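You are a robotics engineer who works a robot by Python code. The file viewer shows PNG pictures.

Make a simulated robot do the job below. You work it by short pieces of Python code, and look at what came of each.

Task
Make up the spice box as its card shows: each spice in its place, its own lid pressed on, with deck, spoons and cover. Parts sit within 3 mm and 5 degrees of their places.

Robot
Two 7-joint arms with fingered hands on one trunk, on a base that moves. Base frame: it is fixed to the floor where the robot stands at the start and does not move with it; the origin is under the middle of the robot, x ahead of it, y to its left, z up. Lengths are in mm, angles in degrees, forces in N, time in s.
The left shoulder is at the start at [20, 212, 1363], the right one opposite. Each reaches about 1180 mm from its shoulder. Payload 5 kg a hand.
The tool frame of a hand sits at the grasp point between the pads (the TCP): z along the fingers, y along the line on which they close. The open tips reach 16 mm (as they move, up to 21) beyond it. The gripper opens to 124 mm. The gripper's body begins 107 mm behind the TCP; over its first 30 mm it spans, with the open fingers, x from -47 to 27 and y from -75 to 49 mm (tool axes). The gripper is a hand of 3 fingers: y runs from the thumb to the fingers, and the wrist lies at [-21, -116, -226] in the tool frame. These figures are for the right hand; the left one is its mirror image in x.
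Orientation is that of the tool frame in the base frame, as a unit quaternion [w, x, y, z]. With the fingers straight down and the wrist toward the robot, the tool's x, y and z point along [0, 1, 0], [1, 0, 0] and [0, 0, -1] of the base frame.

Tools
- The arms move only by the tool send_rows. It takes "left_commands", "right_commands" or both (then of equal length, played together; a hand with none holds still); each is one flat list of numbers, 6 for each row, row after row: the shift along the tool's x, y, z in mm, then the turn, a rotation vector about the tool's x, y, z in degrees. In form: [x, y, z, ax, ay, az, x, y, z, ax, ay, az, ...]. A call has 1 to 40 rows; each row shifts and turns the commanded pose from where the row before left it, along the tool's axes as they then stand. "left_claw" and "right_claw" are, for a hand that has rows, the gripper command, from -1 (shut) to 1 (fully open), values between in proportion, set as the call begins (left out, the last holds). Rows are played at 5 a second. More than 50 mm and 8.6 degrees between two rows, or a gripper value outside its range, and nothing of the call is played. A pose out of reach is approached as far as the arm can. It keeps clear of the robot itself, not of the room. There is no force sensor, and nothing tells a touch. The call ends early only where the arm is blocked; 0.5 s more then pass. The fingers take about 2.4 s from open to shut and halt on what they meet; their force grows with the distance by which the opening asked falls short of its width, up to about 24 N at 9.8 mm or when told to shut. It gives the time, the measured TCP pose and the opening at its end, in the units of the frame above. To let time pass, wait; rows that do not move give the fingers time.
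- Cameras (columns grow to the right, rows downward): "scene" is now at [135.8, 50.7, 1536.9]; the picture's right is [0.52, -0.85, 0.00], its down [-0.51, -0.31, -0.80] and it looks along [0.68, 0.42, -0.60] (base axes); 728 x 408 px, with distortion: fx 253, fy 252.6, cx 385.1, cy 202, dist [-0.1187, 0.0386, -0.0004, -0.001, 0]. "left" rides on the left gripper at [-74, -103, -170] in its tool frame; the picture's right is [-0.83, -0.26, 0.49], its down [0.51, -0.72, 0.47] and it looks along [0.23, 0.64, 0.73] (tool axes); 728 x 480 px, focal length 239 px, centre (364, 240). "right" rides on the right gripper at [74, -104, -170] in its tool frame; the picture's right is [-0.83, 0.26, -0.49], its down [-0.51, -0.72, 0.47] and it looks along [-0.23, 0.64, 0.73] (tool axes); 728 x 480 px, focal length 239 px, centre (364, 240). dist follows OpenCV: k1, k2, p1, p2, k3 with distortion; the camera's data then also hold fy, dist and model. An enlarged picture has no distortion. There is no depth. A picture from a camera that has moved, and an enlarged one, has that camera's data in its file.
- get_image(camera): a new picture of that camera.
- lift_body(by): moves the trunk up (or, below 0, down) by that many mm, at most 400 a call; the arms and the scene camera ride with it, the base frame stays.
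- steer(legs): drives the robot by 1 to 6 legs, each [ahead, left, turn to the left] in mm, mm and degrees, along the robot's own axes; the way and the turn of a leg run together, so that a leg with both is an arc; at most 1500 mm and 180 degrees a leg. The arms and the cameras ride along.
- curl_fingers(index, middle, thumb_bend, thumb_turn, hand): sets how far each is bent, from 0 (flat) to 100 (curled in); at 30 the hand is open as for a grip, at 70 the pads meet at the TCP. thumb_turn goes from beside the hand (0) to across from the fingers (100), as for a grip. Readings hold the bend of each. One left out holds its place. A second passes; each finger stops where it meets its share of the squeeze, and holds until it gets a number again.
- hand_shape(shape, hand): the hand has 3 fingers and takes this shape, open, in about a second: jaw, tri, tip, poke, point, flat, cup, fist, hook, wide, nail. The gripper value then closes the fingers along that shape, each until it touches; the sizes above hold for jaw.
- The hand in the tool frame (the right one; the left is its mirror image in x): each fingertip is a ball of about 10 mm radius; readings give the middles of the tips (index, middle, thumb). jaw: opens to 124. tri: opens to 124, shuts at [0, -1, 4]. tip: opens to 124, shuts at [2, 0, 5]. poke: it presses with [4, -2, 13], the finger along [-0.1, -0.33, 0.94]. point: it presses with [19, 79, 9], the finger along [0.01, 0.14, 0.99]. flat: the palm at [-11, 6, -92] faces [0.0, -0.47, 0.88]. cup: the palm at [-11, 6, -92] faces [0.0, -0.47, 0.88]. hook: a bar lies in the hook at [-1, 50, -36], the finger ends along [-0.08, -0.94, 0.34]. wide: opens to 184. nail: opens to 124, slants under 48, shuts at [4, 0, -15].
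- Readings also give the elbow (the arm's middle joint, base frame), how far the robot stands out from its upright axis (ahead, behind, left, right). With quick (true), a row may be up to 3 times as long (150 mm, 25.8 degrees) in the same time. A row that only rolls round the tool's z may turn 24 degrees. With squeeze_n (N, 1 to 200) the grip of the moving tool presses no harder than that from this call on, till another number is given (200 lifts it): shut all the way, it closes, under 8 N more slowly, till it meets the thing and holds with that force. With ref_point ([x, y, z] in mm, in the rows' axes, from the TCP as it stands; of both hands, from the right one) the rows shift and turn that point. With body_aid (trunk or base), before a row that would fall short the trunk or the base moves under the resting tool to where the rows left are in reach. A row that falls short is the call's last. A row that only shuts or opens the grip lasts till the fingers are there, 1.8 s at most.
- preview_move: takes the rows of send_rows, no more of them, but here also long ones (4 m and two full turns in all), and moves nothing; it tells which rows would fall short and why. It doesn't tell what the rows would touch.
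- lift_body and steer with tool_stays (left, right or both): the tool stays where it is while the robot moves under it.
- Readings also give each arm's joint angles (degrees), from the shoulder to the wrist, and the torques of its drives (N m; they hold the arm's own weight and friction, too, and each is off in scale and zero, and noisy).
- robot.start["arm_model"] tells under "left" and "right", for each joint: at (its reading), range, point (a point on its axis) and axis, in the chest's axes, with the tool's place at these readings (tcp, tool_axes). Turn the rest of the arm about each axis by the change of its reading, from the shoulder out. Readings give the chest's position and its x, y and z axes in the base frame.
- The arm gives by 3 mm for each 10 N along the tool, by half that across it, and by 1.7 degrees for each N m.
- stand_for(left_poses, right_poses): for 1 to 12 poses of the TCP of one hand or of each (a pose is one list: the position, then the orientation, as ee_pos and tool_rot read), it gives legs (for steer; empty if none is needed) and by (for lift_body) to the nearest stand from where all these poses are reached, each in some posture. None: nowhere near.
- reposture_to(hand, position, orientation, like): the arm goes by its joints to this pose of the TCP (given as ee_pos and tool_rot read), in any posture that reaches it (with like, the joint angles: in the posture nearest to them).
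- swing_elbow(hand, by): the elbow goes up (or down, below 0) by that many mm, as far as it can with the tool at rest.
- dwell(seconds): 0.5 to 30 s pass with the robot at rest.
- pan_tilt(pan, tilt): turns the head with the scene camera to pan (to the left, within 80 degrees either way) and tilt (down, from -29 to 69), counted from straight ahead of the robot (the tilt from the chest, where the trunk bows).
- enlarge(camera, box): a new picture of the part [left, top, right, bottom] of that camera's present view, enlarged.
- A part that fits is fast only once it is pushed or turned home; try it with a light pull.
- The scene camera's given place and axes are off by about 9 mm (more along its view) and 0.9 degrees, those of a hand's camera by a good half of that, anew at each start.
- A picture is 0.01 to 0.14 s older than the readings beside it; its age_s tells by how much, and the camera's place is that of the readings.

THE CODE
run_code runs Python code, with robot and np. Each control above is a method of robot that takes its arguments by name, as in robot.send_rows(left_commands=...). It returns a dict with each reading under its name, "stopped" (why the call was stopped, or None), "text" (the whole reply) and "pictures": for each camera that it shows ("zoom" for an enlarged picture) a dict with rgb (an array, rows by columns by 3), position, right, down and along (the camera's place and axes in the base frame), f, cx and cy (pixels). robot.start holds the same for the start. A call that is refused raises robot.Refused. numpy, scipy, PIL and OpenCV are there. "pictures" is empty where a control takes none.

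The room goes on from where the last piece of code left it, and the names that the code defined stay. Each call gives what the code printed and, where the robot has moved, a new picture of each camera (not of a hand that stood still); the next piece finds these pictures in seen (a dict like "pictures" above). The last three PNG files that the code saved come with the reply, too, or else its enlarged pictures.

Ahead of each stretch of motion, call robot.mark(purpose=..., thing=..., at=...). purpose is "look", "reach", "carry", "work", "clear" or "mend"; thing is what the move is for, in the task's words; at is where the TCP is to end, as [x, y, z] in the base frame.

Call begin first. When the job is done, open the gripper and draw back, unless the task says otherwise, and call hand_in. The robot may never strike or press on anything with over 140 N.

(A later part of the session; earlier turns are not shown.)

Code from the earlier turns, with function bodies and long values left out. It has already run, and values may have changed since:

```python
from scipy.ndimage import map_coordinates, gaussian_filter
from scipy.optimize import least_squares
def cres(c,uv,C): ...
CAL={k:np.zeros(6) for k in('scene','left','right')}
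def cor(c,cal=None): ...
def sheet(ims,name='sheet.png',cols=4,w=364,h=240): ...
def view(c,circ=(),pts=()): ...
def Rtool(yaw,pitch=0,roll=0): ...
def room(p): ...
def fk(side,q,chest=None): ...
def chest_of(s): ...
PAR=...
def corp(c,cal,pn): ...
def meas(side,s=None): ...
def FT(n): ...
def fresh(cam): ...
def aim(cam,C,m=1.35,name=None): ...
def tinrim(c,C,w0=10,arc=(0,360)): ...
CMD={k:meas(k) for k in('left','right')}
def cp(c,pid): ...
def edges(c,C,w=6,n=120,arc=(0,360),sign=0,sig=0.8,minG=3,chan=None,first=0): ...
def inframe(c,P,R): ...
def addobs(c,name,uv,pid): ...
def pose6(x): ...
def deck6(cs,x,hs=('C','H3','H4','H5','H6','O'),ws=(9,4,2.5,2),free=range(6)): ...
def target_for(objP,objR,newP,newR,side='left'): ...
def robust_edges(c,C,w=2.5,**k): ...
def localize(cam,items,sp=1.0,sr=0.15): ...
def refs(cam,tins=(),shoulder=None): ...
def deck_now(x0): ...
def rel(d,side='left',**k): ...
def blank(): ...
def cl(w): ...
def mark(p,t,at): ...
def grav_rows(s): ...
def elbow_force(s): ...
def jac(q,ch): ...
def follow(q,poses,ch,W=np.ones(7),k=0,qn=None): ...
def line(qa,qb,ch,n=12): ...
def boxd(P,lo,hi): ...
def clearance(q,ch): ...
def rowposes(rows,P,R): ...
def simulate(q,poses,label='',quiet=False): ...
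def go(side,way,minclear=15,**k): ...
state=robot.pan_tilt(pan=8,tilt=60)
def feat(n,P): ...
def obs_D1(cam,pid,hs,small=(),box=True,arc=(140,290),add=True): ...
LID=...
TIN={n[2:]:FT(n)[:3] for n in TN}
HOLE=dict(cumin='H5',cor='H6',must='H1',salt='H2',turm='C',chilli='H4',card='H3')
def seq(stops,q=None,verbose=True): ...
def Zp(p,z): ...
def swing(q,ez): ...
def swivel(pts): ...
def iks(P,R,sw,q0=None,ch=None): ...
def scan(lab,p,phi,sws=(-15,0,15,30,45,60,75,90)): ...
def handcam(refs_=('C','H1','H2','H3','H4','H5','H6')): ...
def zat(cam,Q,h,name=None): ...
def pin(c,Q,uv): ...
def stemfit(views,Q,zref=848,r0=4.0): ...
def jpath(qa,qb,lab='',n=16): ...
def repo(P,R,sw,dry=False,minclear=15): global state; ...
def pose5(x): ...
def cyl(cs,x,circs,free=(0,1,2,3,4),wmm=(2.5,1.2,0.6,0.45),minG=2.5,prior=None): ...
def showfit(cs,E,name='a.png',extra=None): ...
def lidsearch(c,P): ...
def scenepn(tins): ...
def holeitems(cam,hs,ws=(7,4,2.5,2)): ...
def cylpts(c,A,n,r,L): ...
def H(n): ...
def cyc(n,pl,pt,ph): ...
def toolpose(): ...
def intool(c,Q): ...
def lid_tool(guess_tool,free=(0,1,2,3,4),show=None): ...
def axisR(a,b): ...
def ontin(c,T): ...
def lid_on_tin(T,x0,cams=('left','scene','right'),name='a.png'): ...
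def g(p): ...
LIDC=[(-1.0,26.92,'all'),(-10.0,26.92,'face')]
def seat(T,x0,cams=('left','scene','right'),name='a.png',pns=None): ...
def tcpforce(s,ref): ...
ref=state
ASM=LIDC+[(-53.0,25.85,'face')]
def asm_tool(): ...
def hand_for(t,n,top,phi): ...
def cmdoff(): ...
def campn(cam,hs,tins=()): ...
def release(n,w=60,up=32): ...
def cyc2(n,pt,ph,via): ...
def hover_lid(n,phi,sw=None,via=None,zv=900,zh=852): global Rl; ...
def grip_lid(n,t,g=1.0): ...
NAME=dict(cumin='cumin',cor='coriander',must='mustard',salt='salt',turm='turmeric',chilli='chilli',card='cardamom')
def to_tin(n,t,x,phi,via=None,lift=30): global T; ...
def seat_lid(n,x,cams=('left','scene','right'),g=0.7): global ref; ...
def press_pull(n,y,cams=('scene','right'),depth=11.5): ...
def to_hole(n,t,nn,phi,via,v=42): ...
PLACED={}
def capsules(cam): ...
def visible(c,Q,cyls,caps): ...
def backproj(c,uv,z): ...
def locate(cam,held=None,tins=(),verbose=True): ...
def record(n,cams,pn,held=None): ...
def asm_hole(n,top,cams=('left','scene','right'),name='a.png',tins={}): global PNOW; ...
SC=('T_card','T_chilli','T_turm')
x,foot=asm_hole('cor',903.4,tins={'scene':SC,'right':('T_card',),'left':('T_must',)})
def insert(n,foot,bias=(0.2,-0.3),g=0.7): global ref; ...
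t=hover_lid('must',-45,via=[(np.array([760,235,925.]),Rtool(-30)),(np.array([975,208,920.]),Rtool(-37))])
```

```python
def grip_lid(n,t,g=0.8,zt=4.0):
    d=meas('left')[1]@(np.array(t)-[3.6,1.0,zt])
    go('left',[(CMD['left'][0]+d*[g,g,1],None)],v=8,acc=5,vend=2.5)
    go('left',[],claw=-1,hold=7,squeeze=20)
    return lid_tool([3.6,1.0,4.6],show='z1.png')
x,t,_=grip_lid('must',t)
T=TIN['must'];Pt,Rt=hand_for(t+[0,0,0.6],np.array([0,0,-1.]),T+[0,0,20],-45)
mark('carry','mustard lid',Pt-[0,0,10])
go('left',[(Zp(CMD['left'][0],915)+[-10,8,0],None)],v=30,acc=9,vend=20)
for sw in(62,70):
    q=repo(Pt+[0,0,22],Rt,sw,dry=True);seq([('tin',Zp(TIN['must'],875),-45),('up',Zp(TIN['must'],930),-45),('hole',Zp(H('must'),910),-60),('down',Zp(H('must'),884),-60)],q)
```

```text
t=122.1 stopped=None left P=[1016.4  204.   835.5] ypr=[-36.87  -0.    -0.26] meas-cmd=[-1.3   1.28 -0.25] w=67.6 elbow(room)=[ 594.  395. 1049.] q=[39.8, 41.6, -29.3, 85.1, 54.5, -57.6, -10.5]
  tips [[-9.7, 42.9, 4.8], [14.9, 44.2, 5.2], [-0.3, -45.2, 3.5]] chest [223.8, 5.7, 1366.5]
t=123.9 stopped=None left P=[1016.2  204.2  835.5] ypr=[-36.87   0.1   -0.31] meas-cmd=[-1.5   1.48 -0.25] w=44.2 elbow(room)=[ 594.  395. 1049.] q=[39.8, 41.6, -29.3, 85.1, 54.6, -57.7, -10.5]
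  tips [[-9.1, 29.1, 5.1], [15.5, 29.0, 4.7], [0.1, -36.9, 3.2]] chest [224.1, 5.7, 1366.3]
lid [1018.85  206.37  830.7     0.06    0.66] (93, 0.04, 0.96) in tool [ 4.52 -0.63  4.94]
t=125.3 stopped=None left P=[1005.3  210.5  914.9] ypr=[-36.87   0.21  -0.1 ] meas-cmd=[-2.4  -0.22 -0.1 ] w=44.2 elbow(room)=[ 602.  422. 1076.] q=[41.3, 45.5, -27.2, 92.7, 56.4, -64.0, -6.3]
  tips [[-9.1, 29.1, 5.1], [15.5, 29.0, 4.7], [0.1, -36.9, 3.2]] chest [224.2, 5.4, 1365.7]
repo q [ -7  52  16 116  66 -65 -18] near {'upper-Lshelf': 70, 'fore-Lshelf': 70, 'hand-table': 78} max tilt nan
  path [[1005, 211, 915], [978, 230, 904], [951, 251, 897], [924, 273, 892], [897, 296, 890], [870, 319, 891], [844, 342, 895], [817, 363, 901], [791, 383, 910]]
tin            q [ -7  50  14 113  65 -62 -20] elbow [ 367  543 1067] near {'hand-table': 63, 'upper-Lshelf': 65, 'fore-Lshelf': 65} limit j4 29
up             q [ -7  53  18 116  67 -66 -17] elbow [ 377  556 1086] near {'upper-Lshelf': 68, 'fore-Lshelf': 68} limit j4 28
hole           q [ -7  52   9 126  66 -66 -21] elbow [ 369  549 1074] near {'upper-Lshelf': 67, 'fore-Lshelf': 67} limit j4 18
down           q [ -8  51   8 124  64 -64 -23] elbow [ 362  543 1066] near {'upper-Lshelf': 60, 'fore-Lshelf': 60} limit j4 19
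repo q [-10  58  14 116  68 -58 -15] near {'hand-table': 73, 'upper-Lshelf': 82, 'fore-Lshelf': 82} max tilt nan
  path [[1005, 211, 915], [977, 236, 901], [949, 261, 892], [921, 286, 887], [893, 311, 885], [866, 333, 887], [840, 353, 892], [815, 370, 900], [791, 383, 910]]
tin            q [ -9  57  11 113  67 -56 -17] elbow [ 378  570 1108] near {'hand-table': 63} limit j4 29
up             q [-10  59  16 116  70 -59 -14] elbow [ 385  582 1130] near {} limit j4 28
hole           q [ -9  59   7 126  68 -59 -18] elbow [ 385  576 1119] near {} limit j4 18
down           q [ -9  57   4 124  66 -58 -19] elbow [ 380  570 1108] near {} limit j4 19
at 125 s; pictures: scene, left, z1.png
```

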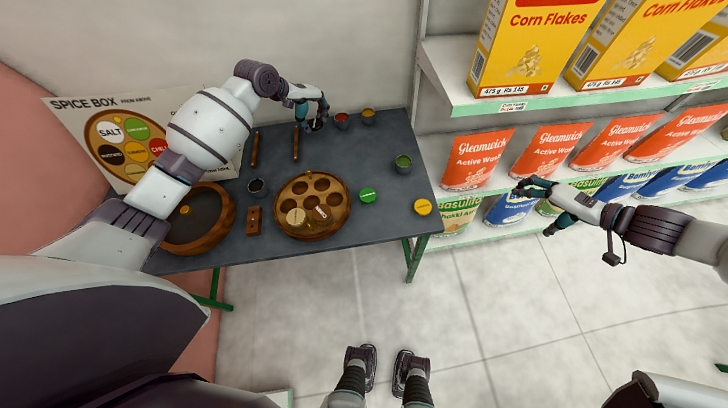

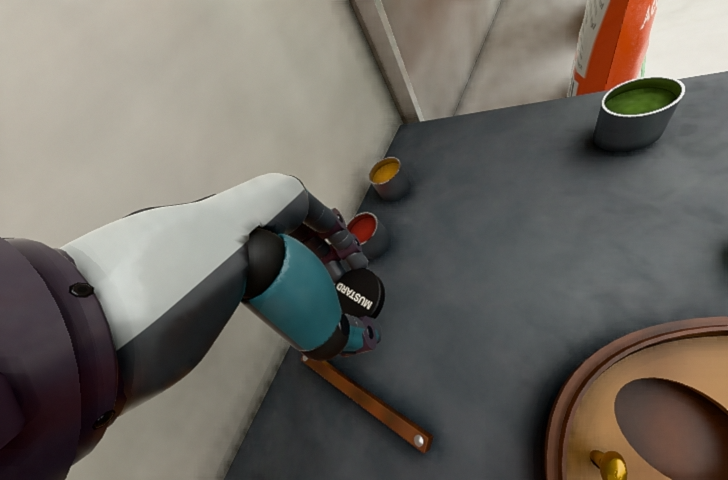

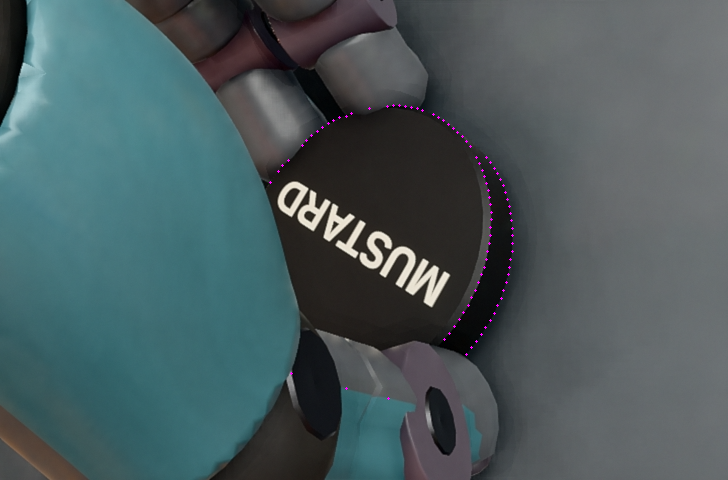

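```python
repo(Pt+[0,0,28],Rt,66)
x,t,_=lid_tool(t);Pt,Rt=hand_for(t,np.array([0,0,-1.]),T+[0,0,20],-45)
go('left',[(Pt,Rt)],v=14,acc=7,vend=3)
x=lid_on_tin(T,[*(T+[0,0,20]),0,0],cams=('left','scene'))
```

```text
repo q [ -8  55  16 116  67 -62 -16] near {'upper-Lshelf': 75, 'fore-Lshelf': 75, 'hand-table': 78} max tilt nan
  path [[1005, 211, 915], [978, 233, 904], [950, 256, 896], [922, 280, 891], [895, 304, 890], [868, 327, 893], [841, 348, 898], [816, 367, 906], [791, 383, 916]]
t=128.8 stopped=None left P=[792.3 382.7 915.8] ypr=[-37.13   0.21  -0.1 ] meas-cmd=[ 0.83 -0.11 -0.23] w=44.2 elbow(room)=[ 376.  565. 1101.] q=[-8.6, 55.4, 16.1, 116.0, 67.5, -61.6, -16.2]
  tips [[-9.1, 29.1, 5.1], [15.5, 29.0, 4.7], [0.1, -36.9, 3.2]] chest [224.9, 4.2, 1365.6]
  torque [3.18 2.07 0.7  0.29]
lid [791.6  387.48 911.86   0.22   0.33] (87, 0.03, 0.94) in tool [ 4.02 -1.23  4.34]
t=130.7 stopped=None left P=[792.5 381.3 887.6] ypr=[-37.13   0.1   -0.05] meas-cmd=[ 0.24 -1.54  0.77] w=44.2 elbow(room)=[ 373.  560. 1092.] q=[-8.0, 54.2, 13.5, 114.1, 66.1, -59.6, -17.5]
  tips [[-9.1, 29.1, 5.1], [15.5, 29.0, 4.7], [0.1, -36.9, 3.2]] chest [224.9, 4.3, 1365.6]
  left tin seen off [-0.46  0.27 -0.8 ] (62, 0.04, 0.84)
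  scene tin seen off [ 0.44  0.13 -0.6 ] (105, 0.03, 1.0)
lid - tin [-0.3  -0.99 21.13] lean [0.53 0.38] (233, 0.05, 0.94)
   alone left [ 0.22 -1.06 20.22] [0.26 0.45] (91, 0.04, 0.93)
   alone scene [ 0.03 -0.76 20.73] [0.48 0.4 ] (144, 0.04, 0.94)
at 131 s; pictures: scene, left, a.png
```

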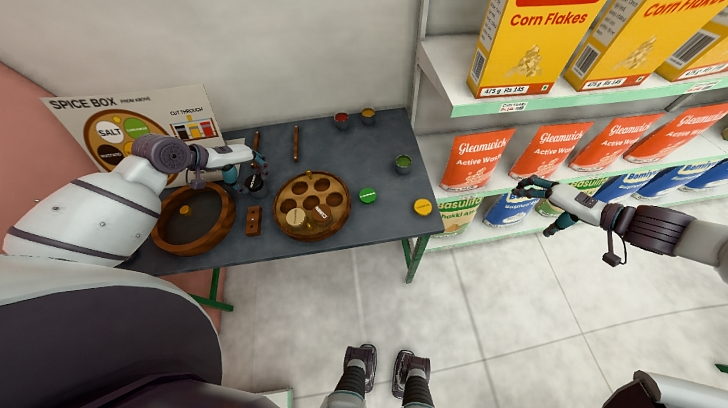

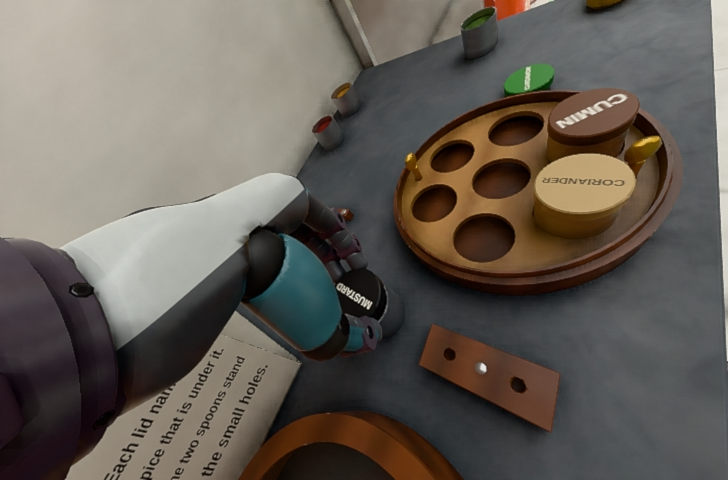

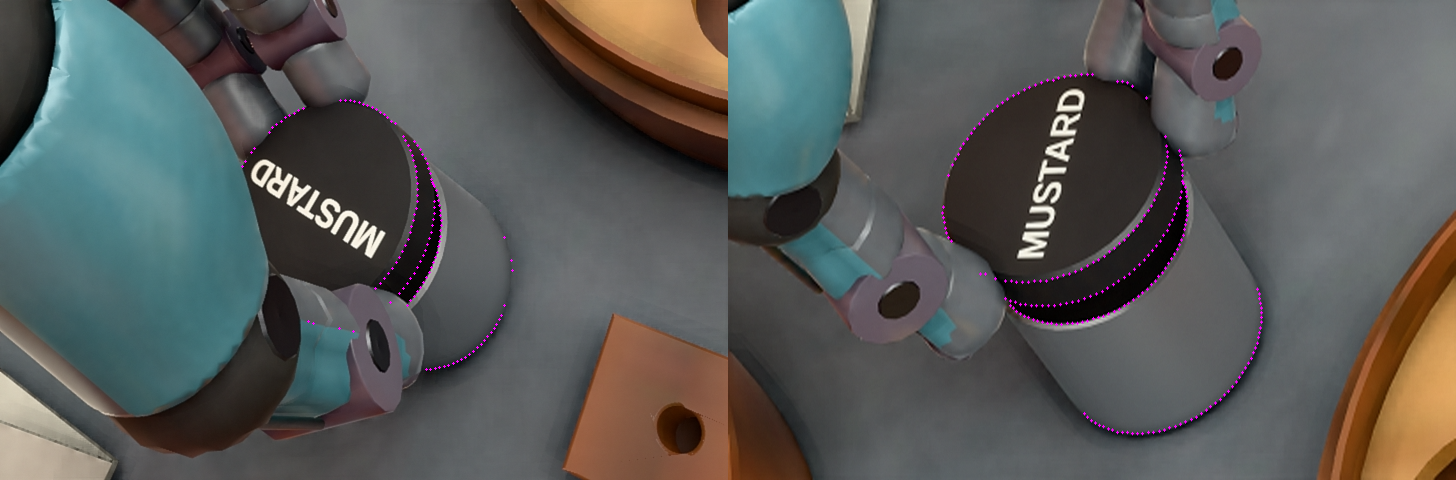

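```python
x[2]-=0.4
y=seat_lid('must',x,cams=('left','scene'))
if y[2]-T[2]<12.3 and np.hypot(*(y[:2]-T[:2]))<1.2: t,nn=press_pull('must',y,cams=('scene','right'),depth=10)
```

```text
t=131.9 stopped=None left P=[792.2 383.5 876.8] ypr=[-37.13   0.21  -0.1 ] meas-cmd=[-0.27 -0.04  0.4 ] w=44.2 elbow(room)=[ 373.  558. 1090.] q=[-8.2, 53.7, 13.0, 113.3, 65.9, -58.8, -18.4]
  tips [[-9.1, 29.1, 5.1], [15.5, 29.0, 4.7], [0.1, -36.9, 3.2]] chest [224.9, 4.2, 1365.7]
force [-1.88  0.56  4.37]
  left foot off [ 0.15 -0.09 -0.14] (38, 0.14, 0.89)
  scene foot off [-0.43 -0.25 -0.22] (52, 0.02, 1.0)
lid - tin [-1.01 -0.09 12.09] lean [0.13 0.11] (233, 0.07, 0.98)
t=133.2 stopped=None left P=[792.8 383.3 875. ] ypr=[-37.02   0.26   0.26] meas-cmd=[ 0.33 -0.24 10.69] w=44.8 elbow(room)=[ 370.  559. 1086.] q=[-7.9, 53.6, 12.5, 112.9, 65.7, -58.4, -18.6]
  tips [[-8.9, 28.4, 3.9], [15.4, 28.3, 4.2], [0.1, -36.9, 3.2]] chest [223.3, 3.7, 1365.9]
  TORQUE residual [-7.8  -5.48 -8.77 -5.5 ]
force on hand [-1.22 -0.88 21.76]
lid [793.93 388.32 871.19  -0.64   0.21] (95, 0.03, 0.95) in tool [ 3.83 -1.02  3.29]
t=134.5 stopped=None left P=[791.  385.6 883.1] ypr=[-37.02   0.1   -0.05] meas-cmd=[-1.47  2.06 -0.9 ] w=44.4 elbow(room)=[ 373.  561. 1093.] q=[-8.5, 54.1, 13.7, 113.8, 66.3, -59.1, -18.0]
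  tips [[-8.9, 28.4, 3.9], [15.4, 28.3, 4.2], [0.1, -36.9, 3.2]] chest [225.6, 5.4, 1365.5]
asm [791.66 388.62 879.94   0.42   0.48] (134, 0.04, 0.95) in tool [ 3.35 -1.45  3.44]
at 135 s; pictures: scene, left, a.png, b.png
```

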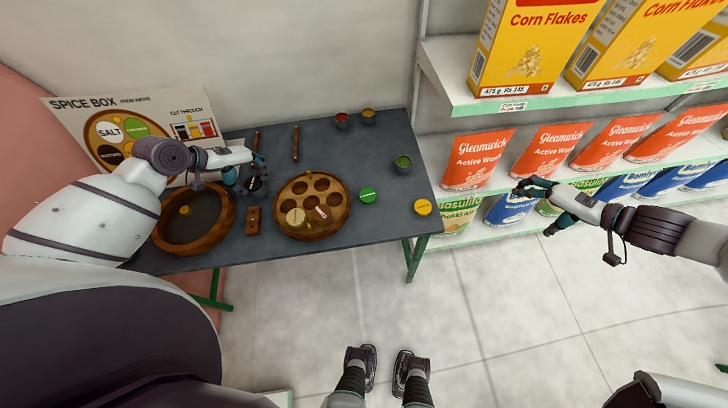

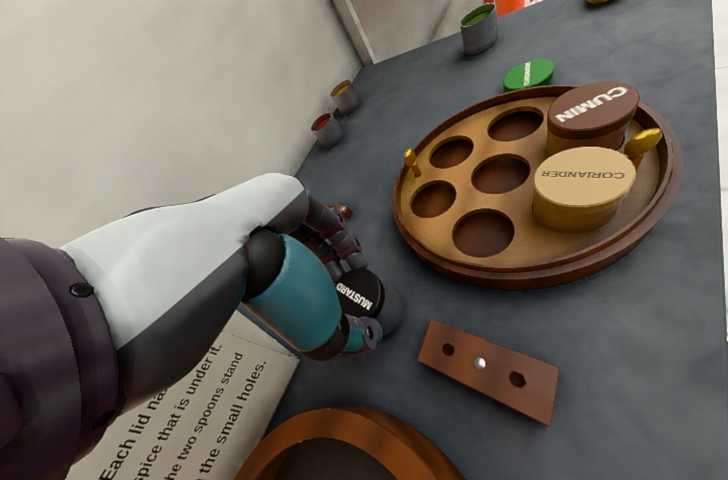

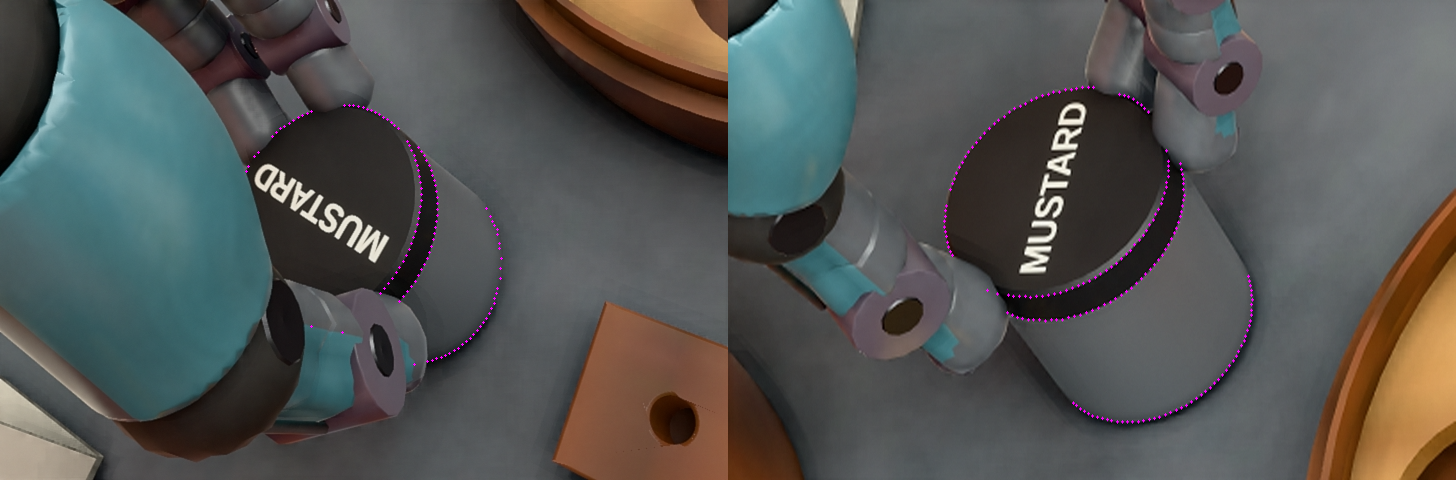

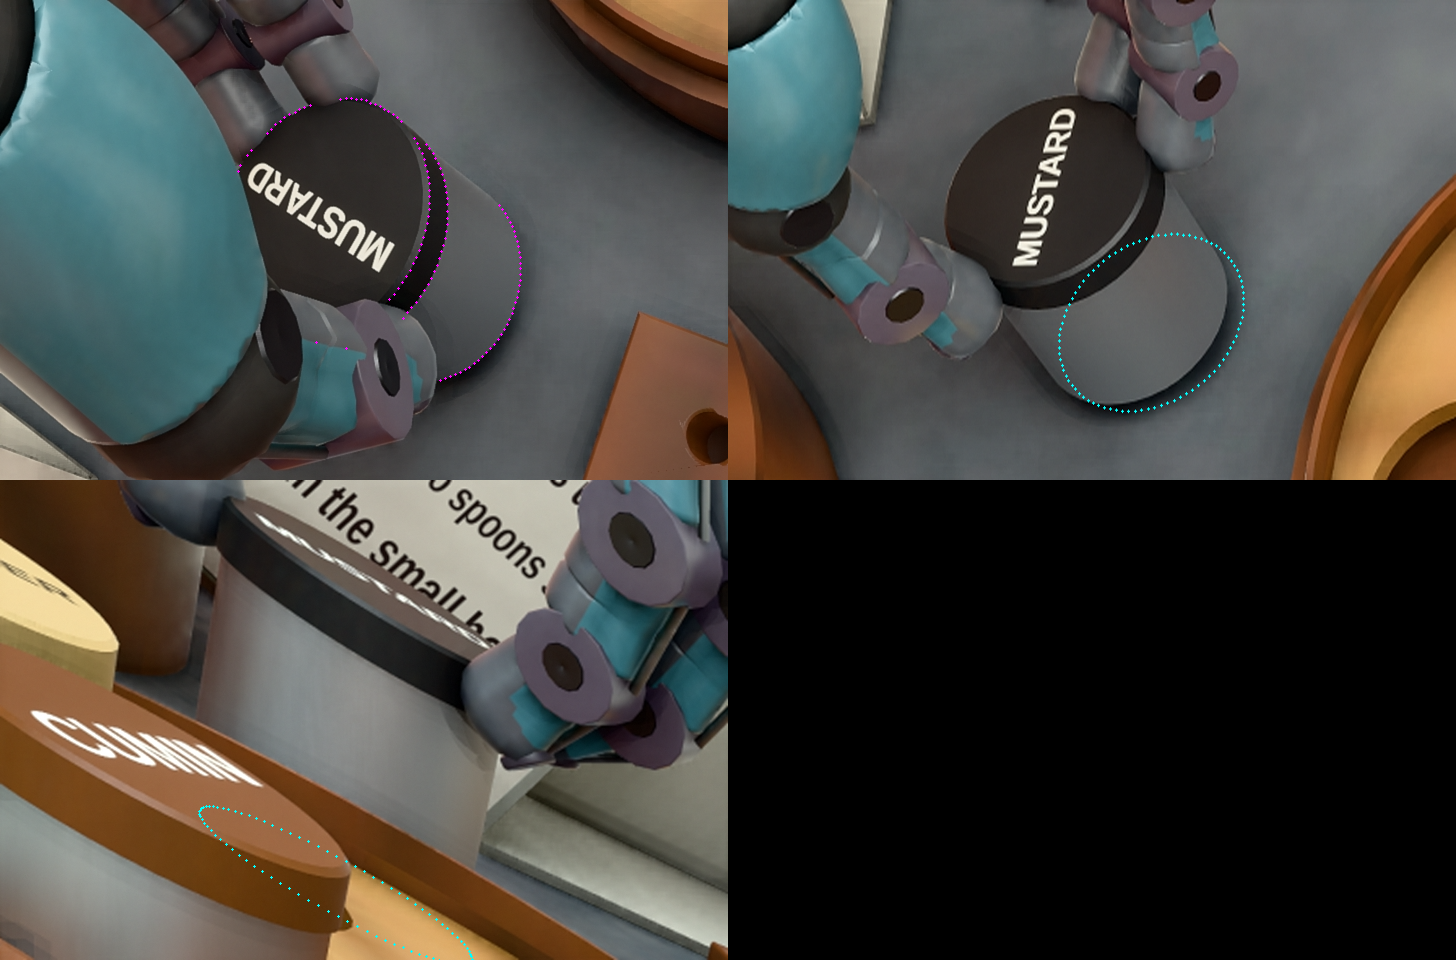

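```python
def deck_check(cams=('left','scene'),tins={'scene':SC},update=True):
    out=[]
    for cam in cams:
        p,im=locate(cam,tins=tins.get(cam,()));c=corp(aim(cam,[*FT('E_s')[:2],850,115],1.02),CAL,p)
        hs=[HOLE[n] for n in HOLE if n not in PLACED];x,E,st=deck6([c],[*FT('D1_C')[:3],PAR['D1a'],0,0],hs=hs,free=[0,1,3],ws=(3,2.5,2))
        B=FT('E_s');az=np.degrees(np.arctan2(*(c['position']-B[:3])[1::-1]));uv,Cn,e=robust_edges(c,B,w=2,arc=(az-70,az+70),minG=2);uv2,Ci,e2=robust_edges(c,FT('E_i'),w=2,arc=(az+100,az+260),minG=2,sign=-1)
        print(cam,'deck moved',x[:2]-FT('D1_C')[:2],round(x[3]-PAR['D1a'],2),st,'shoulder',(Cn-B)[:2],'lip',(Ci-FT('E_i'))[:2])
deck_check()
P=CMD['left'][0]
to_hole('must',t,nn,-60,lambda Pt:[(Zp(P,932)+[-5,-8,0],None),(Zp(Pt,932)+[10,16,0],'t')],v=30)
x,foot=asm_hole('must',903.4,cams=('left','scene'),tins={'scene':SC})
```

```text
left pn [-0.03  0.42  0.35 -0.01  0.09  0.05] n 665 med 0.24 good 0.81
left deck moved [ 0.12 -0.09] 0.04 (397, 0.13, 0.98) shoulder [-0.57  0.06] lip [-0.5   0.06]
  scene pn [-2.15  1.17 -0.92  0.07  0.14 -0.04] n 1044 med 0.34 good 0.8
scene deck moved [0.28 0.08] 0.18 (375, 0.12, 0.99) shoulder [-0.49  0.35] lip [-0.38  0.09]
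[725.66 275.15 907.64] [-52.     0.15   0.59]
plan q [ -9  55   8 126  66 -62 -19] elbow [ 373  564 1097] near {} limit j4 17
t=137.2 stopped=None left P=[726.1 274.4 906.4] ypr=[-52.19   0.26   0.76] meas-cmd=[ 0.44 -0.75 -1.24] w=44.4 elbow(room)=[ 376.  564. 1100.] q=[-8.8, 55.8, 7.5, 126.2, 65.8, -60.9, -19.0]
  tips [[-8.9, 28.4, 3.9], [15.4, 28.3, 4.2], [0.1, -36.9, 3.2]] chest [225.4, 5.6, 1365.5]
  left pn [-1.97  1.34  1.34  0.15  0.41  0.08] n 441 med 0.31 good 0.81
  scene pn [-1.8   0.99 -0.6   0.06  0.11 -0.03] n 920 med 0.3 good 0.76
top - hole [-0.24  1.75 59.82] lean [-0.23  0.3 ] (296, 0.06, 0.91) foot - hole [-0.02  1.46  3.82] grip depth 4.2
at 137 s; pictures: scene, left, a.png
```

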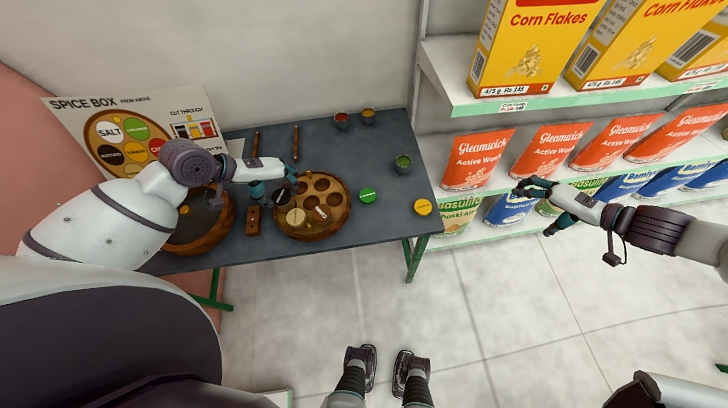

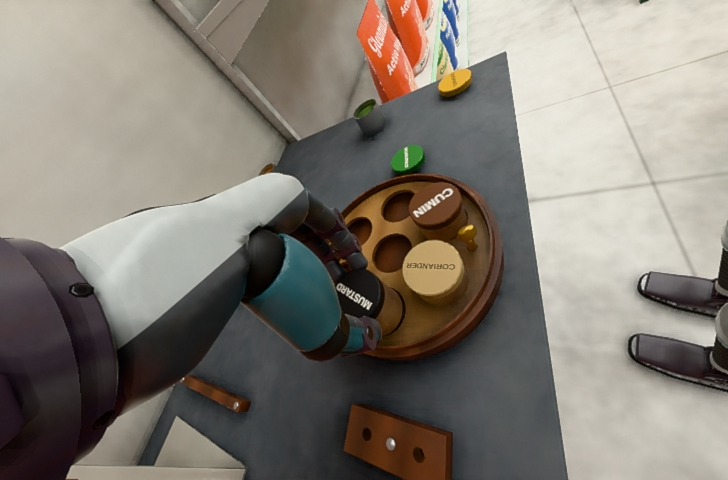

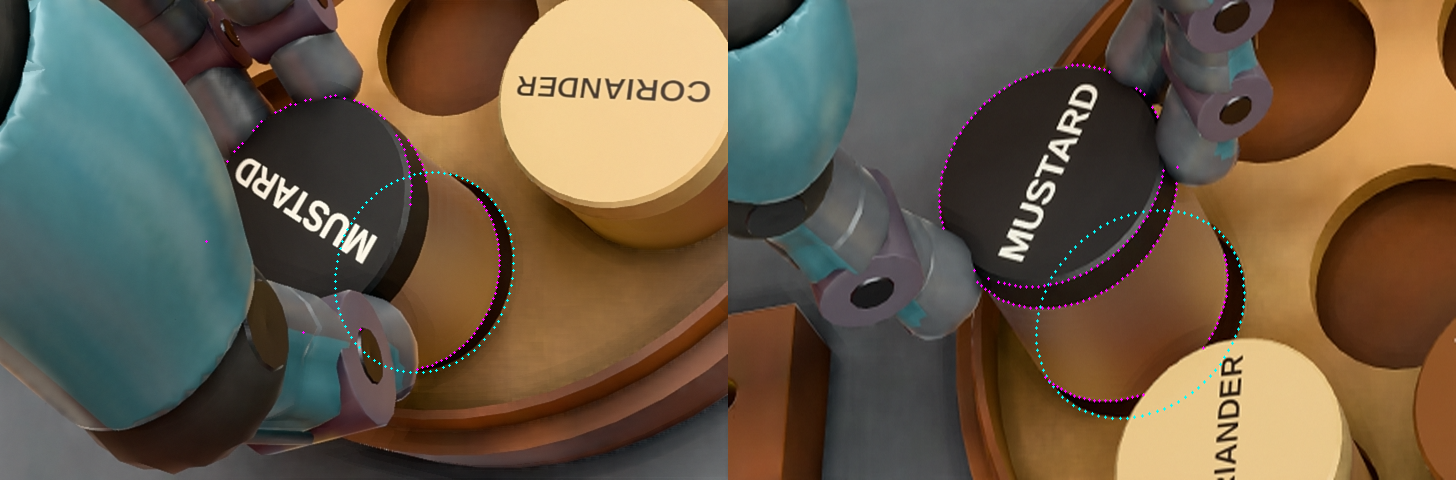

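```python
if insert('must',foot): release('must',w=58)
PAR['D1x']+=0.68;PAR['D1y']-=0.12;PAR['D1a']+=0.1
for n in PLACED: PLACED[n]=PLACED[n]+[0.45,-0.1,0]
print('salt lid',room(LID['salt']),'tin',room(TIN['salt']))
for phi in(0,20,40):
  for sw in(10,25):
    q=repo(Zp(LID['salt'],900),Rtool(phi+8),sw,dry=True)
    seq([('lid',Zp(LID['salt'],836),phi),('up',Zp(LID['salt'],900),phi),('tin',Zp(TIN['salt'],876),phi),('up',Zp(TIN['salt'],950),phi)],q)
```

```text
t=138.8 stopped=None left P=[726.3 274.7 884.1] ypr=[-52.19   0.26   0.76] meas-cmd=[ 0.49  0.78 -1.81] w=44.4 elbow(room)=[ 370.  562. 1094.] q=[-8.8, 54.7, 5.7, 124.8, 64.6, -59.5, -20.2]
  tips [[-8.9, 28.4, 3.9], [15.4, 28.3, 4.2], [0.1, -36.9, 3.2]] chest [225.5, 5.6, 1365.5]
force [-0.67  0.83  1.48]
  left pn [-1.31  0.92  0.05  0.07  0.44  0.28] n 411 med 0.24 good 0.85
lid - hole [ 1.09 -0.32 36.14] [-0.71  0.43] (94, 0.03, 0.87)
t=140.6 stopped=None left P=[726.  274.3 884.6] ypr=[-52.19   0.26   0.76] meas-cmd=[ 0.19  0.38 -0.51] w=58.5 elbow(room)=[ 373.  561. 1090.] q=[-8.7, 54.7, 5.6, 124.7, 64.5, -59.4, -20.2]
  tips [[-8.0, 38.0, 4.7], [15.3, 38.8, 4.7], [0.5, -40.1, 3.7]] chest [225.5, 5.5, 1365.5]
t=141.7 stopped=None left P=[726.4 275.5 917.8] ypr=[-52.19   0.15   0.8 ] meas-cmd=[0.59 1.58 0.69] w=58.4 elbow(room)=[ 377.  569. 1101.] q=[-8.5, 56.2, 8.4, 127.0, 66.4, -61.8, -18.3]
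  tips [[-8.0, 38.0, 4.7], [15.3, 38.8, 4.7], [0.5, -40.1, 3.7]] chest [225.9, 5.4, 1365.2]
salt lid [836.08 779.01 831.1 ] tin [686.5  668.36 862.  ]
repo q [ 17  39  67  71  38 -84 -47] near {'fore-pink': -2, 'hand-pink': -2, 'upper-Lshelf': 77} max tilt 18.2
  path [[727, 276, 918], [802, 368, 944], [851, 469, 974], [873, 571, 1000], [869, 669, 1015], [845, 754, 1013], [807, 822, 992], [762, 868, 954], [720, 888, 900]]
lid            q [ 17  37  67  66  38 -79 -51] elbow [ 450  455 1002] near {'fore-pink': -2, 'hand-pink': -2, 'hand-table': 24} limit j6 32
up             q [ 17  39  67  71  38 -84 -47] elbow [ 453  466 1013] near {'fore-pink': -2, 'hand-pink': -2, 'hand-table': 45} limit j6 31
tin            q [  5  19  76 102  41 -93 -44] elbow [330 364 923] near {'fore-pink': 25, 'hand-pink': 26, 'hand-table': 64} limit j6 22
up             q [   6   24   77  106   42 -100  -39] elbow [344 392 938] near {} limit j6 15
repo q [  7  43  61  71  49 -78 -40] near {'fore-pink': -2, 'hand-pink': -2, 'hand-card': 67} max tilt 13.0
  path [[727, 276, 918], [791, 361, 932], [834, 453, 950], [856, 547, 965], [857, 638, 975], [840, 722, 975], [808, 794, 963], [766, 850, 938], [720, 888, 900]]
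lid            q [  8  41  59  66  49 -73 -45] elbow [ 408  490 1018] near {'fore-pink': -2, 'hand-pink': -2, 'hand-table': 24} limit j6 39
up             q [  7  43  61  71  49 -78 -40] elbow [ 406  503 1031] near {'fore-pink': -2, 'hand-pink': -2, 'hand-table': 45} limit j6 37
tin            q [ -7  23  70 102  50 -84 -36] elbow [261 412 950] near {'upper-Lshelf': 22, 'fore-Lshelf': 22, 'fore-pink': 25} limit j6 31
up             q [ -7  27  72 106  52 -91 -31] elbow [270 440 967] near {'upper-Lshelf': 4, 'fore-Lshelf': 4} limit j6 24
repo q [ 16  35  66  79  27 -79 -26] near {'hand-pink': 28, 'fore-pink': 38, 'upper-Lshelf': 77} max tilt 18.0
  path [[727, 276, 918], [802, 361, 946], [853, 456, 977], [877, 554, 1004], [876, 651, 1019], [853, 738, 1017], [815, 810, 997], [768, 861, 957], [720, 888, 900]]
lid            q [ 16  33  66  74  27 -73 -29] elbow [438 428 979] near {'hand-table': 24, 'hand-pink': 28, 'fore-pink': 38} limit j6 38
up             q [ 16  35  66  79  27 -79 -26] elbow [443 442 990] near {'hand-pink': 28, 'fore-pink': 38, 'hand-table': 45} limit j6 36
tin            q [  5  16  74 107  30 -87 -25] elbow [317 339 912] near {'hand-pink': 56, 'hand-table': 64, 'fore-pink': 66} limit j6 28
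up             q [  5  20  75 112  31 -95 -22] elbow [333 370 926] near {} limit j6 20
repo q [  6  39  60  79  36 -74 -18] near {'hand-pink': 28, 'fore-pink': 38, 'hand-card': 67} max tilt 12.5
  path [[727, 276, 918], [790, 355, 934], [835, 441, 952], [858, 532, 969], [862, 622, 978], [846, 707, 978], [814, 782, 965], [771, 844, 939], [720, 888, 900]]
lid            q [  6  37  59  74  36 -68 -21] elbow [391 470 996] near {'hand-table': 24, 'hand-pink': 28, 'fore-pink': 38} limit j6 43
up             q [  6  39  60  79  36 -74 -18] elbow [ 393  485 1010] near {'hand-pink': 28, 'fore-pink': 38, 'hand-table': 45} limit j6 41
tin            q [ -7  20  68 107  37 -80 -15] elbow [248 391 940] near {'upper-Lshelf': 29, 'fore-Lshelf': 29, 'hand-pink': 56} limit j6 35
up             q [ -7  24  70 112  39 -87 -11] elbow [260 422 956] near {'upper-Lshelf': 13, 'fore-Lshelf': 13} limit j6 28
repo q [ 16  32  63  83  13 -77  -5] near {'hand-pink': 23, 'hand-card': 76, 'fore-pink': 77} max tilt 17.6
  path [[727, 276, 918], [803, 357, 946], [855, 449, 977], [880, 546, 1004], [881, 642, 1019], [859, 730, 1018], [821, 804, 997], [772, 858, 957], [720, 888, 900]]
lid            q [ 16  30  63  78  13 -70  -6] elbow [435 408 965] near {'hand-pink': 23, 'hand-table': 24, 'fore-table': 62} limit j6 40
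up             q [ 16  32  63  83  13 -77  -5] elbow [443 422 976] near {'hand-pink': 23, 'hand-table': 45} limit j6 38
tin            q [  5  13  70 111  16 -84  -5] elbow [313 320 906] near {'hand-pink': 51, 'hand-table': 64} limit j6 31
up             q [  6  18  71 116  17 -93  -3] elbow [332 353 918] near {} limit j6 22
repo q [  6  37  57  83  22 -74   6] near {'hand-pink': 23, 'hand-card': 65, 'upper-Lshelf': 76} max tilt 11.7
  path [[727, 276, 918], [790, 352, 933], [835, 437, 952], [860, 526, 967], [864, 615, 977], [849, 701, 977], [818, 777, 965], [773, 841, 939], [720, 888, 900]]
lid            q [  7  35  56  78  21 -67   4] elbow [388 455 984] near {'hand-pink': 23, 'hand-table': 24} limit j6 43
up             q [  6  37  57  83  22 -74   6] elbow [392 470 997] near {'hand-pink': 23, 'hand-table': 45} limit j6 41
tin            q [ -7  18  64 111  22 -80   7] elbow [246 378 934] near {'upper-Lshelf': 39, 'fore-Lshelf': 39, 'hand-pink': 51} limit j4 33
up             q [ -7  23  67 116  25 -88   9] elbow [261 410 949] near {'upper-Lshelf': 24, 'fore-Lshelf': 24} limit j6 27
at 142 s; pictures: scene, left, b.png
```

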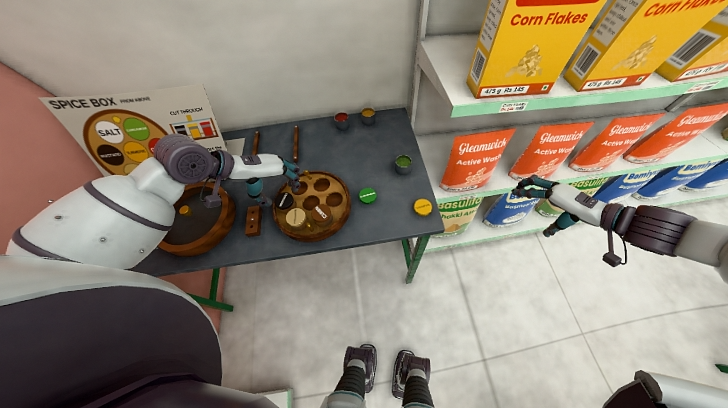

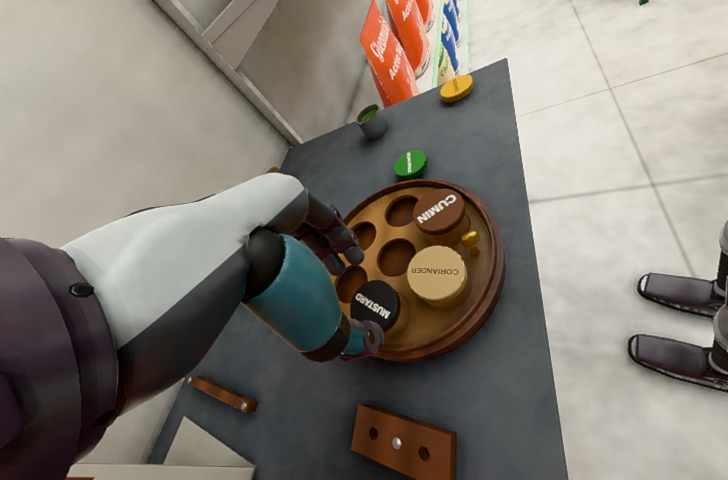

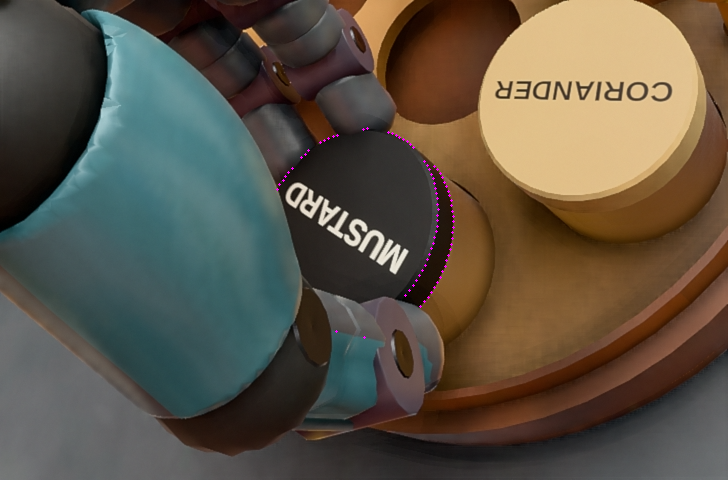

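```python
import inspect
print(LID);print(TIN);print(PLACED)
from PIL import Image
Image.fromarray(fresh('scene')['rgb']).resize((1456,816),Image.LANCZOS).save('a.png')
Image.fromarray(fresh('left')['rgb']).save('b.png')
Image.fromarray(fresh('right')['rgb']).save('c.png')
```

```text
{'must': array([1019.46,  205.99,  831.1 ]), 'cumin': array([978.94, -40.6 , 831.28]), 'cor': array([853.1 ,  35.33, 831.04]), 'card': array([766.02,  39.78, 831.09]), 'turm': array([ 720.27, -126.8 ,  830.99]), 'salt': array([719.53, 887.79, 831.1 ]), 'chilli': array([689.78, 771.58, 831.1 ]), 'cumin_left': array([980.02, -41.41, 830.1 ]), 'cumin_scene': array([980.01, -40.64, 830.1 ]), 'cor_left': array([853.5 ,  34.89, 830.1 ]), 'cor_scene': array([853.82,  35.49, 830.1 ]), 'card_left': array([766.54,  38.16, 830.1 ]), 'card_scene': array([766.64,  39.92, 830.1 ]), 'must_left': array([1020.04,  205.69,  830.1 ]), 'must_scene': array([1020.36,  205.99,  830.1 ]), 'turm_scene': array([ 720.7 , -126.95,  830.1 ]), 'salt_scene': array([720.03, 888.89, 830.1 ]), 'chilli_scene': array([690.28, 772.58, 830.1 ])}
{'chilli': array([1089.8 ,  136.49,  862.49]), 'turm': array([1111.31,   38.38,  862.49]), 'cumin': array([1078.83,  -61.37,  862.49]), 'cor': array([951.82,  96.35, 862.49]), 'card': array([872.01, -77.33, 862.49]), 'must': array([793.69, 386.79, 862.49]), 'salt': array([586.8, 757.4, 862. ])}
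{'cumin': array([683.18, 165.88, 880.5 ]), 'cor': array([672.73, 235.63, 880.52]), 'must': array([728.99, 277.95, 880.52])}
at 142 s; pictures: a.png, b.png, c.png
```

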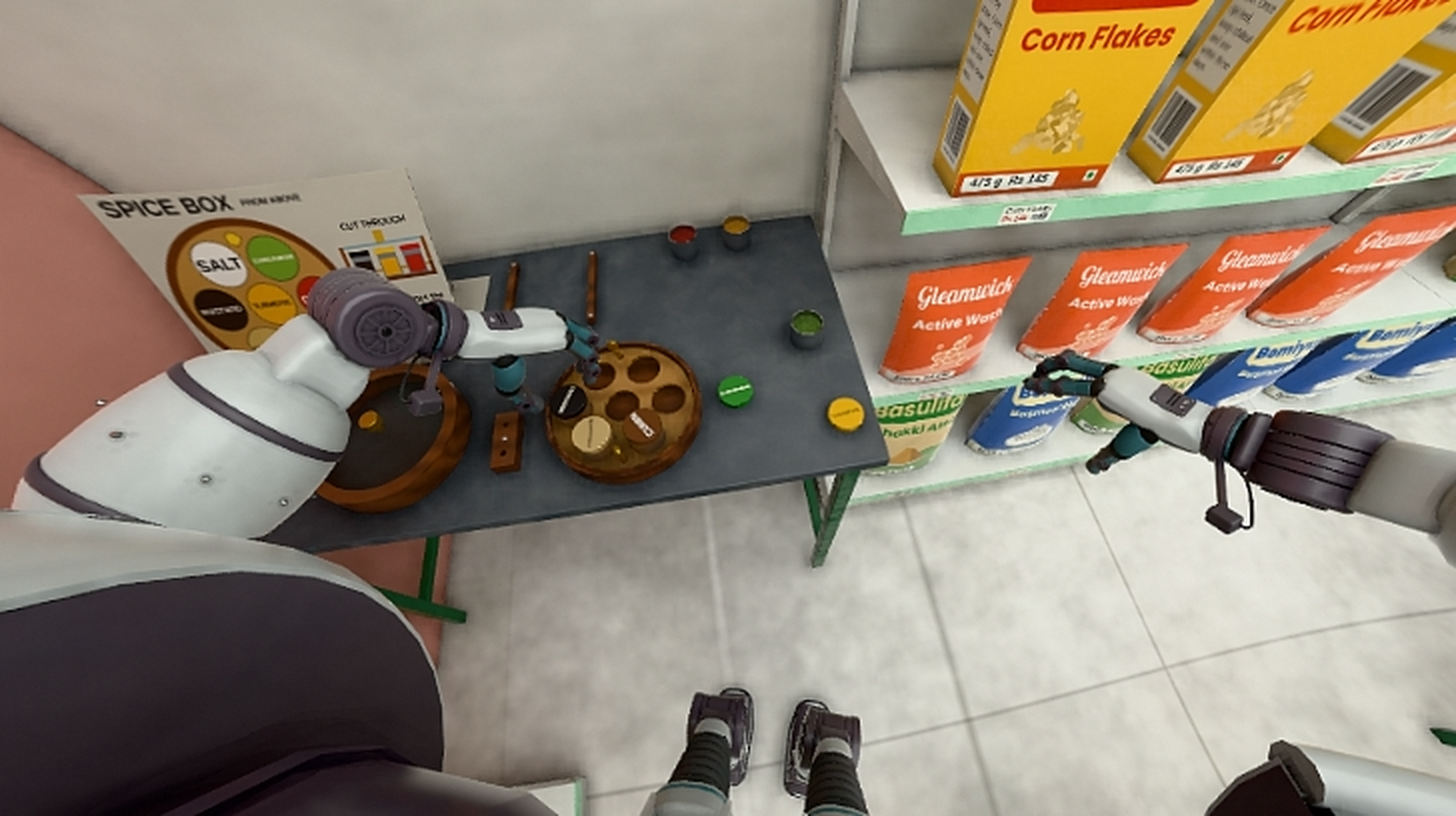

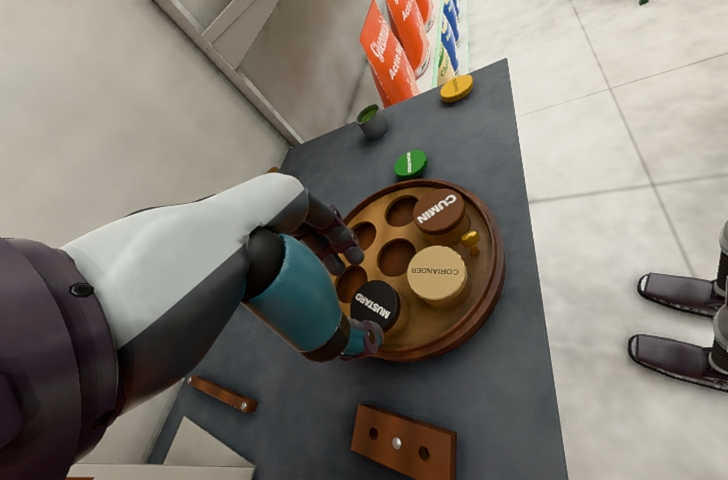

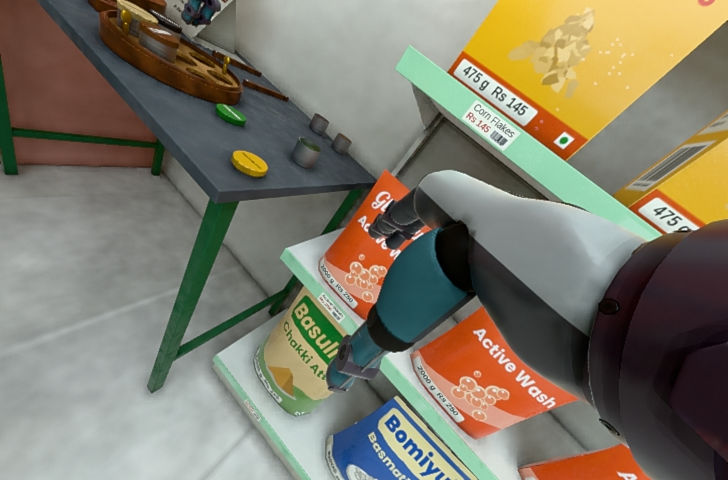

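```python
p,im=locate('scene',tins=SC);PN={'scene':p,'left':locate('left')[0]}
record('must',('left','scene'),PN)
for phi in (25,30,35):
  for sw in (0,10):
    print('---',phi,sw)
    q=repo(Zp(LID['salt'],900),Rtool(phi+8),sw,dry=True)
    q=seq([('lid',Zp(LID['salt'],836),phi),('up',Zp(LID['salt'],900),phi),('tin',Zp(TIN['salt'],875),phi),('up',Zp(TIN['salt'],955),phi),('mid',np.array([680,500,975.]),25),('H2',Zp(H('salt'),955),25),('H2',Zp(H('salt'),885),25)],q=q)
```

```text
scene pn [ 0.19  0.61  0.58  0.05 -0.02 -0.02] n 942 med 0.25 good 0.75
  left pn [-1.36  0.33  1.29 -0.01  0.3   0.41] n 475 med 0.29 good 0.78
must lid - hole [ 0.27  0.45 37.03] lean [-0.41  0.29] (210, 0.06, 0.87)
--- 25 0
repo q [ 23  32  69  80  17 -81 -27] near {'hand-pink': 27, 'fore-pink': 49, 'upper-Lshelf': 77} max tilt 22.0
  path [[727, 276, 918], [811, 364, 955], [866, 464, 996], [889, 568, 1031], [885, 670, 1050], [857, 759, 1047], [814, 829, 1019], [766, 873, 969], [720, 888, 900]]
lid            q [ 22  30  70  75  18 -74 -30] elbow [471 396 971] near {'hand-table': 24, 'hand-pink': 27, 'fore-pink': 49} limit j6 36
up             q [ 23  32  69  80  17 -81 -27] elbow [479 408 982] near {'hand-pink': 27, 'hand-table': 45, 'fore-pink': 49} limit j6 34
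tin            q [ 12  13  77 108  22 -89 -28] elbow [367 300 903] near {'hand-pink': 55, 'hand-table': 63} limit j6 26
up             q [ 14  18  77 113  22 -98 -25] elbow [387 334 918] near {} limit j6 17
mid            q [  18    0   53  136    1 -103  -10] elbow [388 170 888] near {} limit j4 8
H2             q [ 21 -18  21 132 -30 -94   4] elbow [368   7 913] near {} limit j2 5
H2             q [ 15 -19  22 127 -28 -85   8] elbow [324  14 907] near {} limit j2 4
--- 25 10
repo q [ 16  34  65  80  24 -78 -21] near {'hand-pink': 27, 'fore-pink': 49, 'upper-Lshelf': 77} max tilt 18.0
  path [[727, 276, 918], [802, 360, 946], [853, 453, 977], [878, 551, 1004], [877, 648, 1019], [855, 735, 1018], [817, 808, 997], [770, 860, 957], [720, 888, 900]]
lid            q [ 16  32  65  75  24 -72 -23] elbow [436 423 974] near {'hand-table': 24, 'hand-pink': 27, 'fore-pink': 49} limit j6 39
up             q [ 16  34  65  80  24 -78 -21] elbow [442 436 986] near {'hand-pink': 27, 'hand-table': 45, 'fore-pink': 49} limit j6 37
tin            q [  5  15  73 108  27 -86 -21] elbow [315 333 910] near {'hand-pink': 55, 'hand-table': 63} limit j6 29
up             q [  5  20  74 113  28 -95 -17] elbow [333 368 925] near {} limit j6 20
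mid            q [  11    6   48  136    7 -103    0] elbow [347 234 887] near {} limit j4 8
H2             q [  17   -8   14  132  -25 -100   15] elbow [371  91 892] near {} limit j4 6
H2             q [ 12  -9  15 127 -24 -90  18] elbow [324  97 887] near {} limit j4 13
--- 30 0
repo q [ 23  31  69  81  14 -80 -22] near {'hand-pink': 26, 'fore-pink': 58, 'upper-Lshelf': 77} max tilt 22.0
  path [[727, 276, 918], [811, 363, 955], [866, 462, 996], [891, 566, 1031], [886, 667, 1050], [859, 757, 1047], [816, 827, 1020], [767, 873, 969], [720, 888, 900]]
lid            q [ 22  29  69  76  15 -73 -24] elbow [470 390 967] near {'hand-table': 24, 'hand-pink': 26, 'fore-pink': 58} limit j6 37
up             q [ 23  31  69  81  14 -80 -22] elbow [479 402 978] near {'hand-pink': 26, 'hand-table': 45, 'fore-pink': 58} limit j6 35
tin            q [ 12  12  77 109  19 -88 -23] elbow [365 294 901] near {'hand-pink': 53, 'hand-table': 63} limit j6 27
up             q [ 14  17  77 114  19 -97 -20] elbow [386 329 915] near {} limit j6 18
mid            q [  17    0   52  136    2 -103  -10] elbow [384 176 887] near {} limit j4 8
H2             q [ 20 -17  20 132 -30 -95   5] elbow [368  15 911] near {} limit j2 6
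H2             q [ 15 -18  21 127 -27 -85   9] elbow [324  22 905] near {} limit j2 5
--- 30 10
repo q [ 16  33  65  81  20 -78 -15] near {'hand-pink': 26, 'fore-pink': 58, 'upper-Lshelf': 77} max tilt 17.9
  path [[727, 276, 918], [803, 359, 946], [854, 452, 977], [879, 549, 1004], [879, 645, 1019], [857, 733, 1018], [819, 806, 997], [771, 859, 957], [720, 888, 900]]
lid            q [ 16  31  64  76  20 -71 -18] elbow [435 417 971] near {'hand-table': 24, 'hand-pink': 26, 'fore-pink': 58} limit j6 39
up             q [ 16  33  65  81  20 -78 -15] elbow [441 431 982] near {'hand-pink': 26, 'hand-table': 45, 'fore-pink': 58} limit j6 37
tin            q [  5  14  72 109  23 -85 -15] elbow [314 328 908] near {'hand-pink': 53, 'hand-table': 63} limit j6 30
up             q [  5  19  73 114  25 -94 -12] elbow [332 363 923] near {} limit j6 21
mid            q [  10    6   48  136    7 -103    1] elbow [344 240 888] near {} limit j4 8
H2             q [  17   -7   14  132  -24 -100   15] elbow [371  99 891] near {} limit j4 6
H2             q [ 12  -8  14 127 -23 -90  19] elbow [325 105 886] near {} limit j4 13
--- 35 0
repo q [ 23  30  68  82  11 -79 -17] near {'hand-pink': 24, 'fore-pink': 68, 'upper-Lshelf': 77} max tilt 21.9
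  path [[727, 276, 918], [811, 362, 955], [867, 460, 996], [892, 564, 1031], [888, 665, 1050], [860, 755, 1048], [818, 826, 1020], [768, 872, 970], [720, 888, 900]]
lid            q [ 22  28  69  78  11 -72 -18] elbow [470 384 964] near {'hand-table': 24, 'hand-pink': 24, 'fore-table': 59} limit j6 38
up             q [ 23  30  68  82  11 -79 -17] elbow [479 397 975] near {'hand-pink': 24, 'hand-table': 45, 'fore-pink': 68} limit j6 36
tin            q [ 12  12  76 110  15 -87 -18] elbow [364 288 900] near {'hand-pink': 52, 'hand-table': 63} limit j6 28
up             q [ 14  17  76 115  16 -97 -16] elbow [386 324 914] near {} limit j6 18
mid            q [  17    1   52  136    2 -103   -9] elbow [380 181 887] near {} limit j4 8
H2             q [ 20 -16  19 132 -29 -95   6] elbow [368  23 908] near {} limit j4 6
H2             q [ 14 -17  20 127 -27 -86  10] elbow [324  30 902] near {} limit j2 6
--- 35 10
repo q [ 16  33  64  82  17 -77 -10] near {'hand-pink': 24, 'fore-pink': 68, 'hand-card': 77} max tilt 17.7
  path [[727, 276, 918], [803, 358, 946], [854, 450, 977], [880, 548, 1004], [880, 643, 1019], [858, 731, 1018], [820, 805, 997], [771, 859, 957], [720, 888, 900]]
lid            q [ 16  30  64  78  17 -71 -12] elbow [435 413 967] near {'hand-table': 24, 'hand-pink': 24, 'fore-table': 63} limit j6 40
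up             q [ 16  33  64  82  17 -77 -10] elbow [442 427 979] near {'hand-pink': 24, 'hand-table': 45, 'fore-pink': 68} limit j6 38
tin            q [  5  14  71 110  20 -84 -10] elbow [313 323 907] near {'hand-pink': 52, 'hand-table': 63} limit j6 31
up             q [  5  19  72 115  21 -94  -8] elbow [332 359 921] near {} limit j6 21
mid            q [   9    7   48  136    8 -102    2] elbow [341 246 889] near {} limit j4 8
H2             q [  17   -6   13  132  -24 -101   16] elbow [372 106 890] near {} limit j4 6
H2             q [ 11  -7  14 127 -23 -91  20] elbow [325 113 885] near {} limit j4 13
at 142 s; pictures: 616_zoom.png, 617_zoom.png, 618_zoom.png
```

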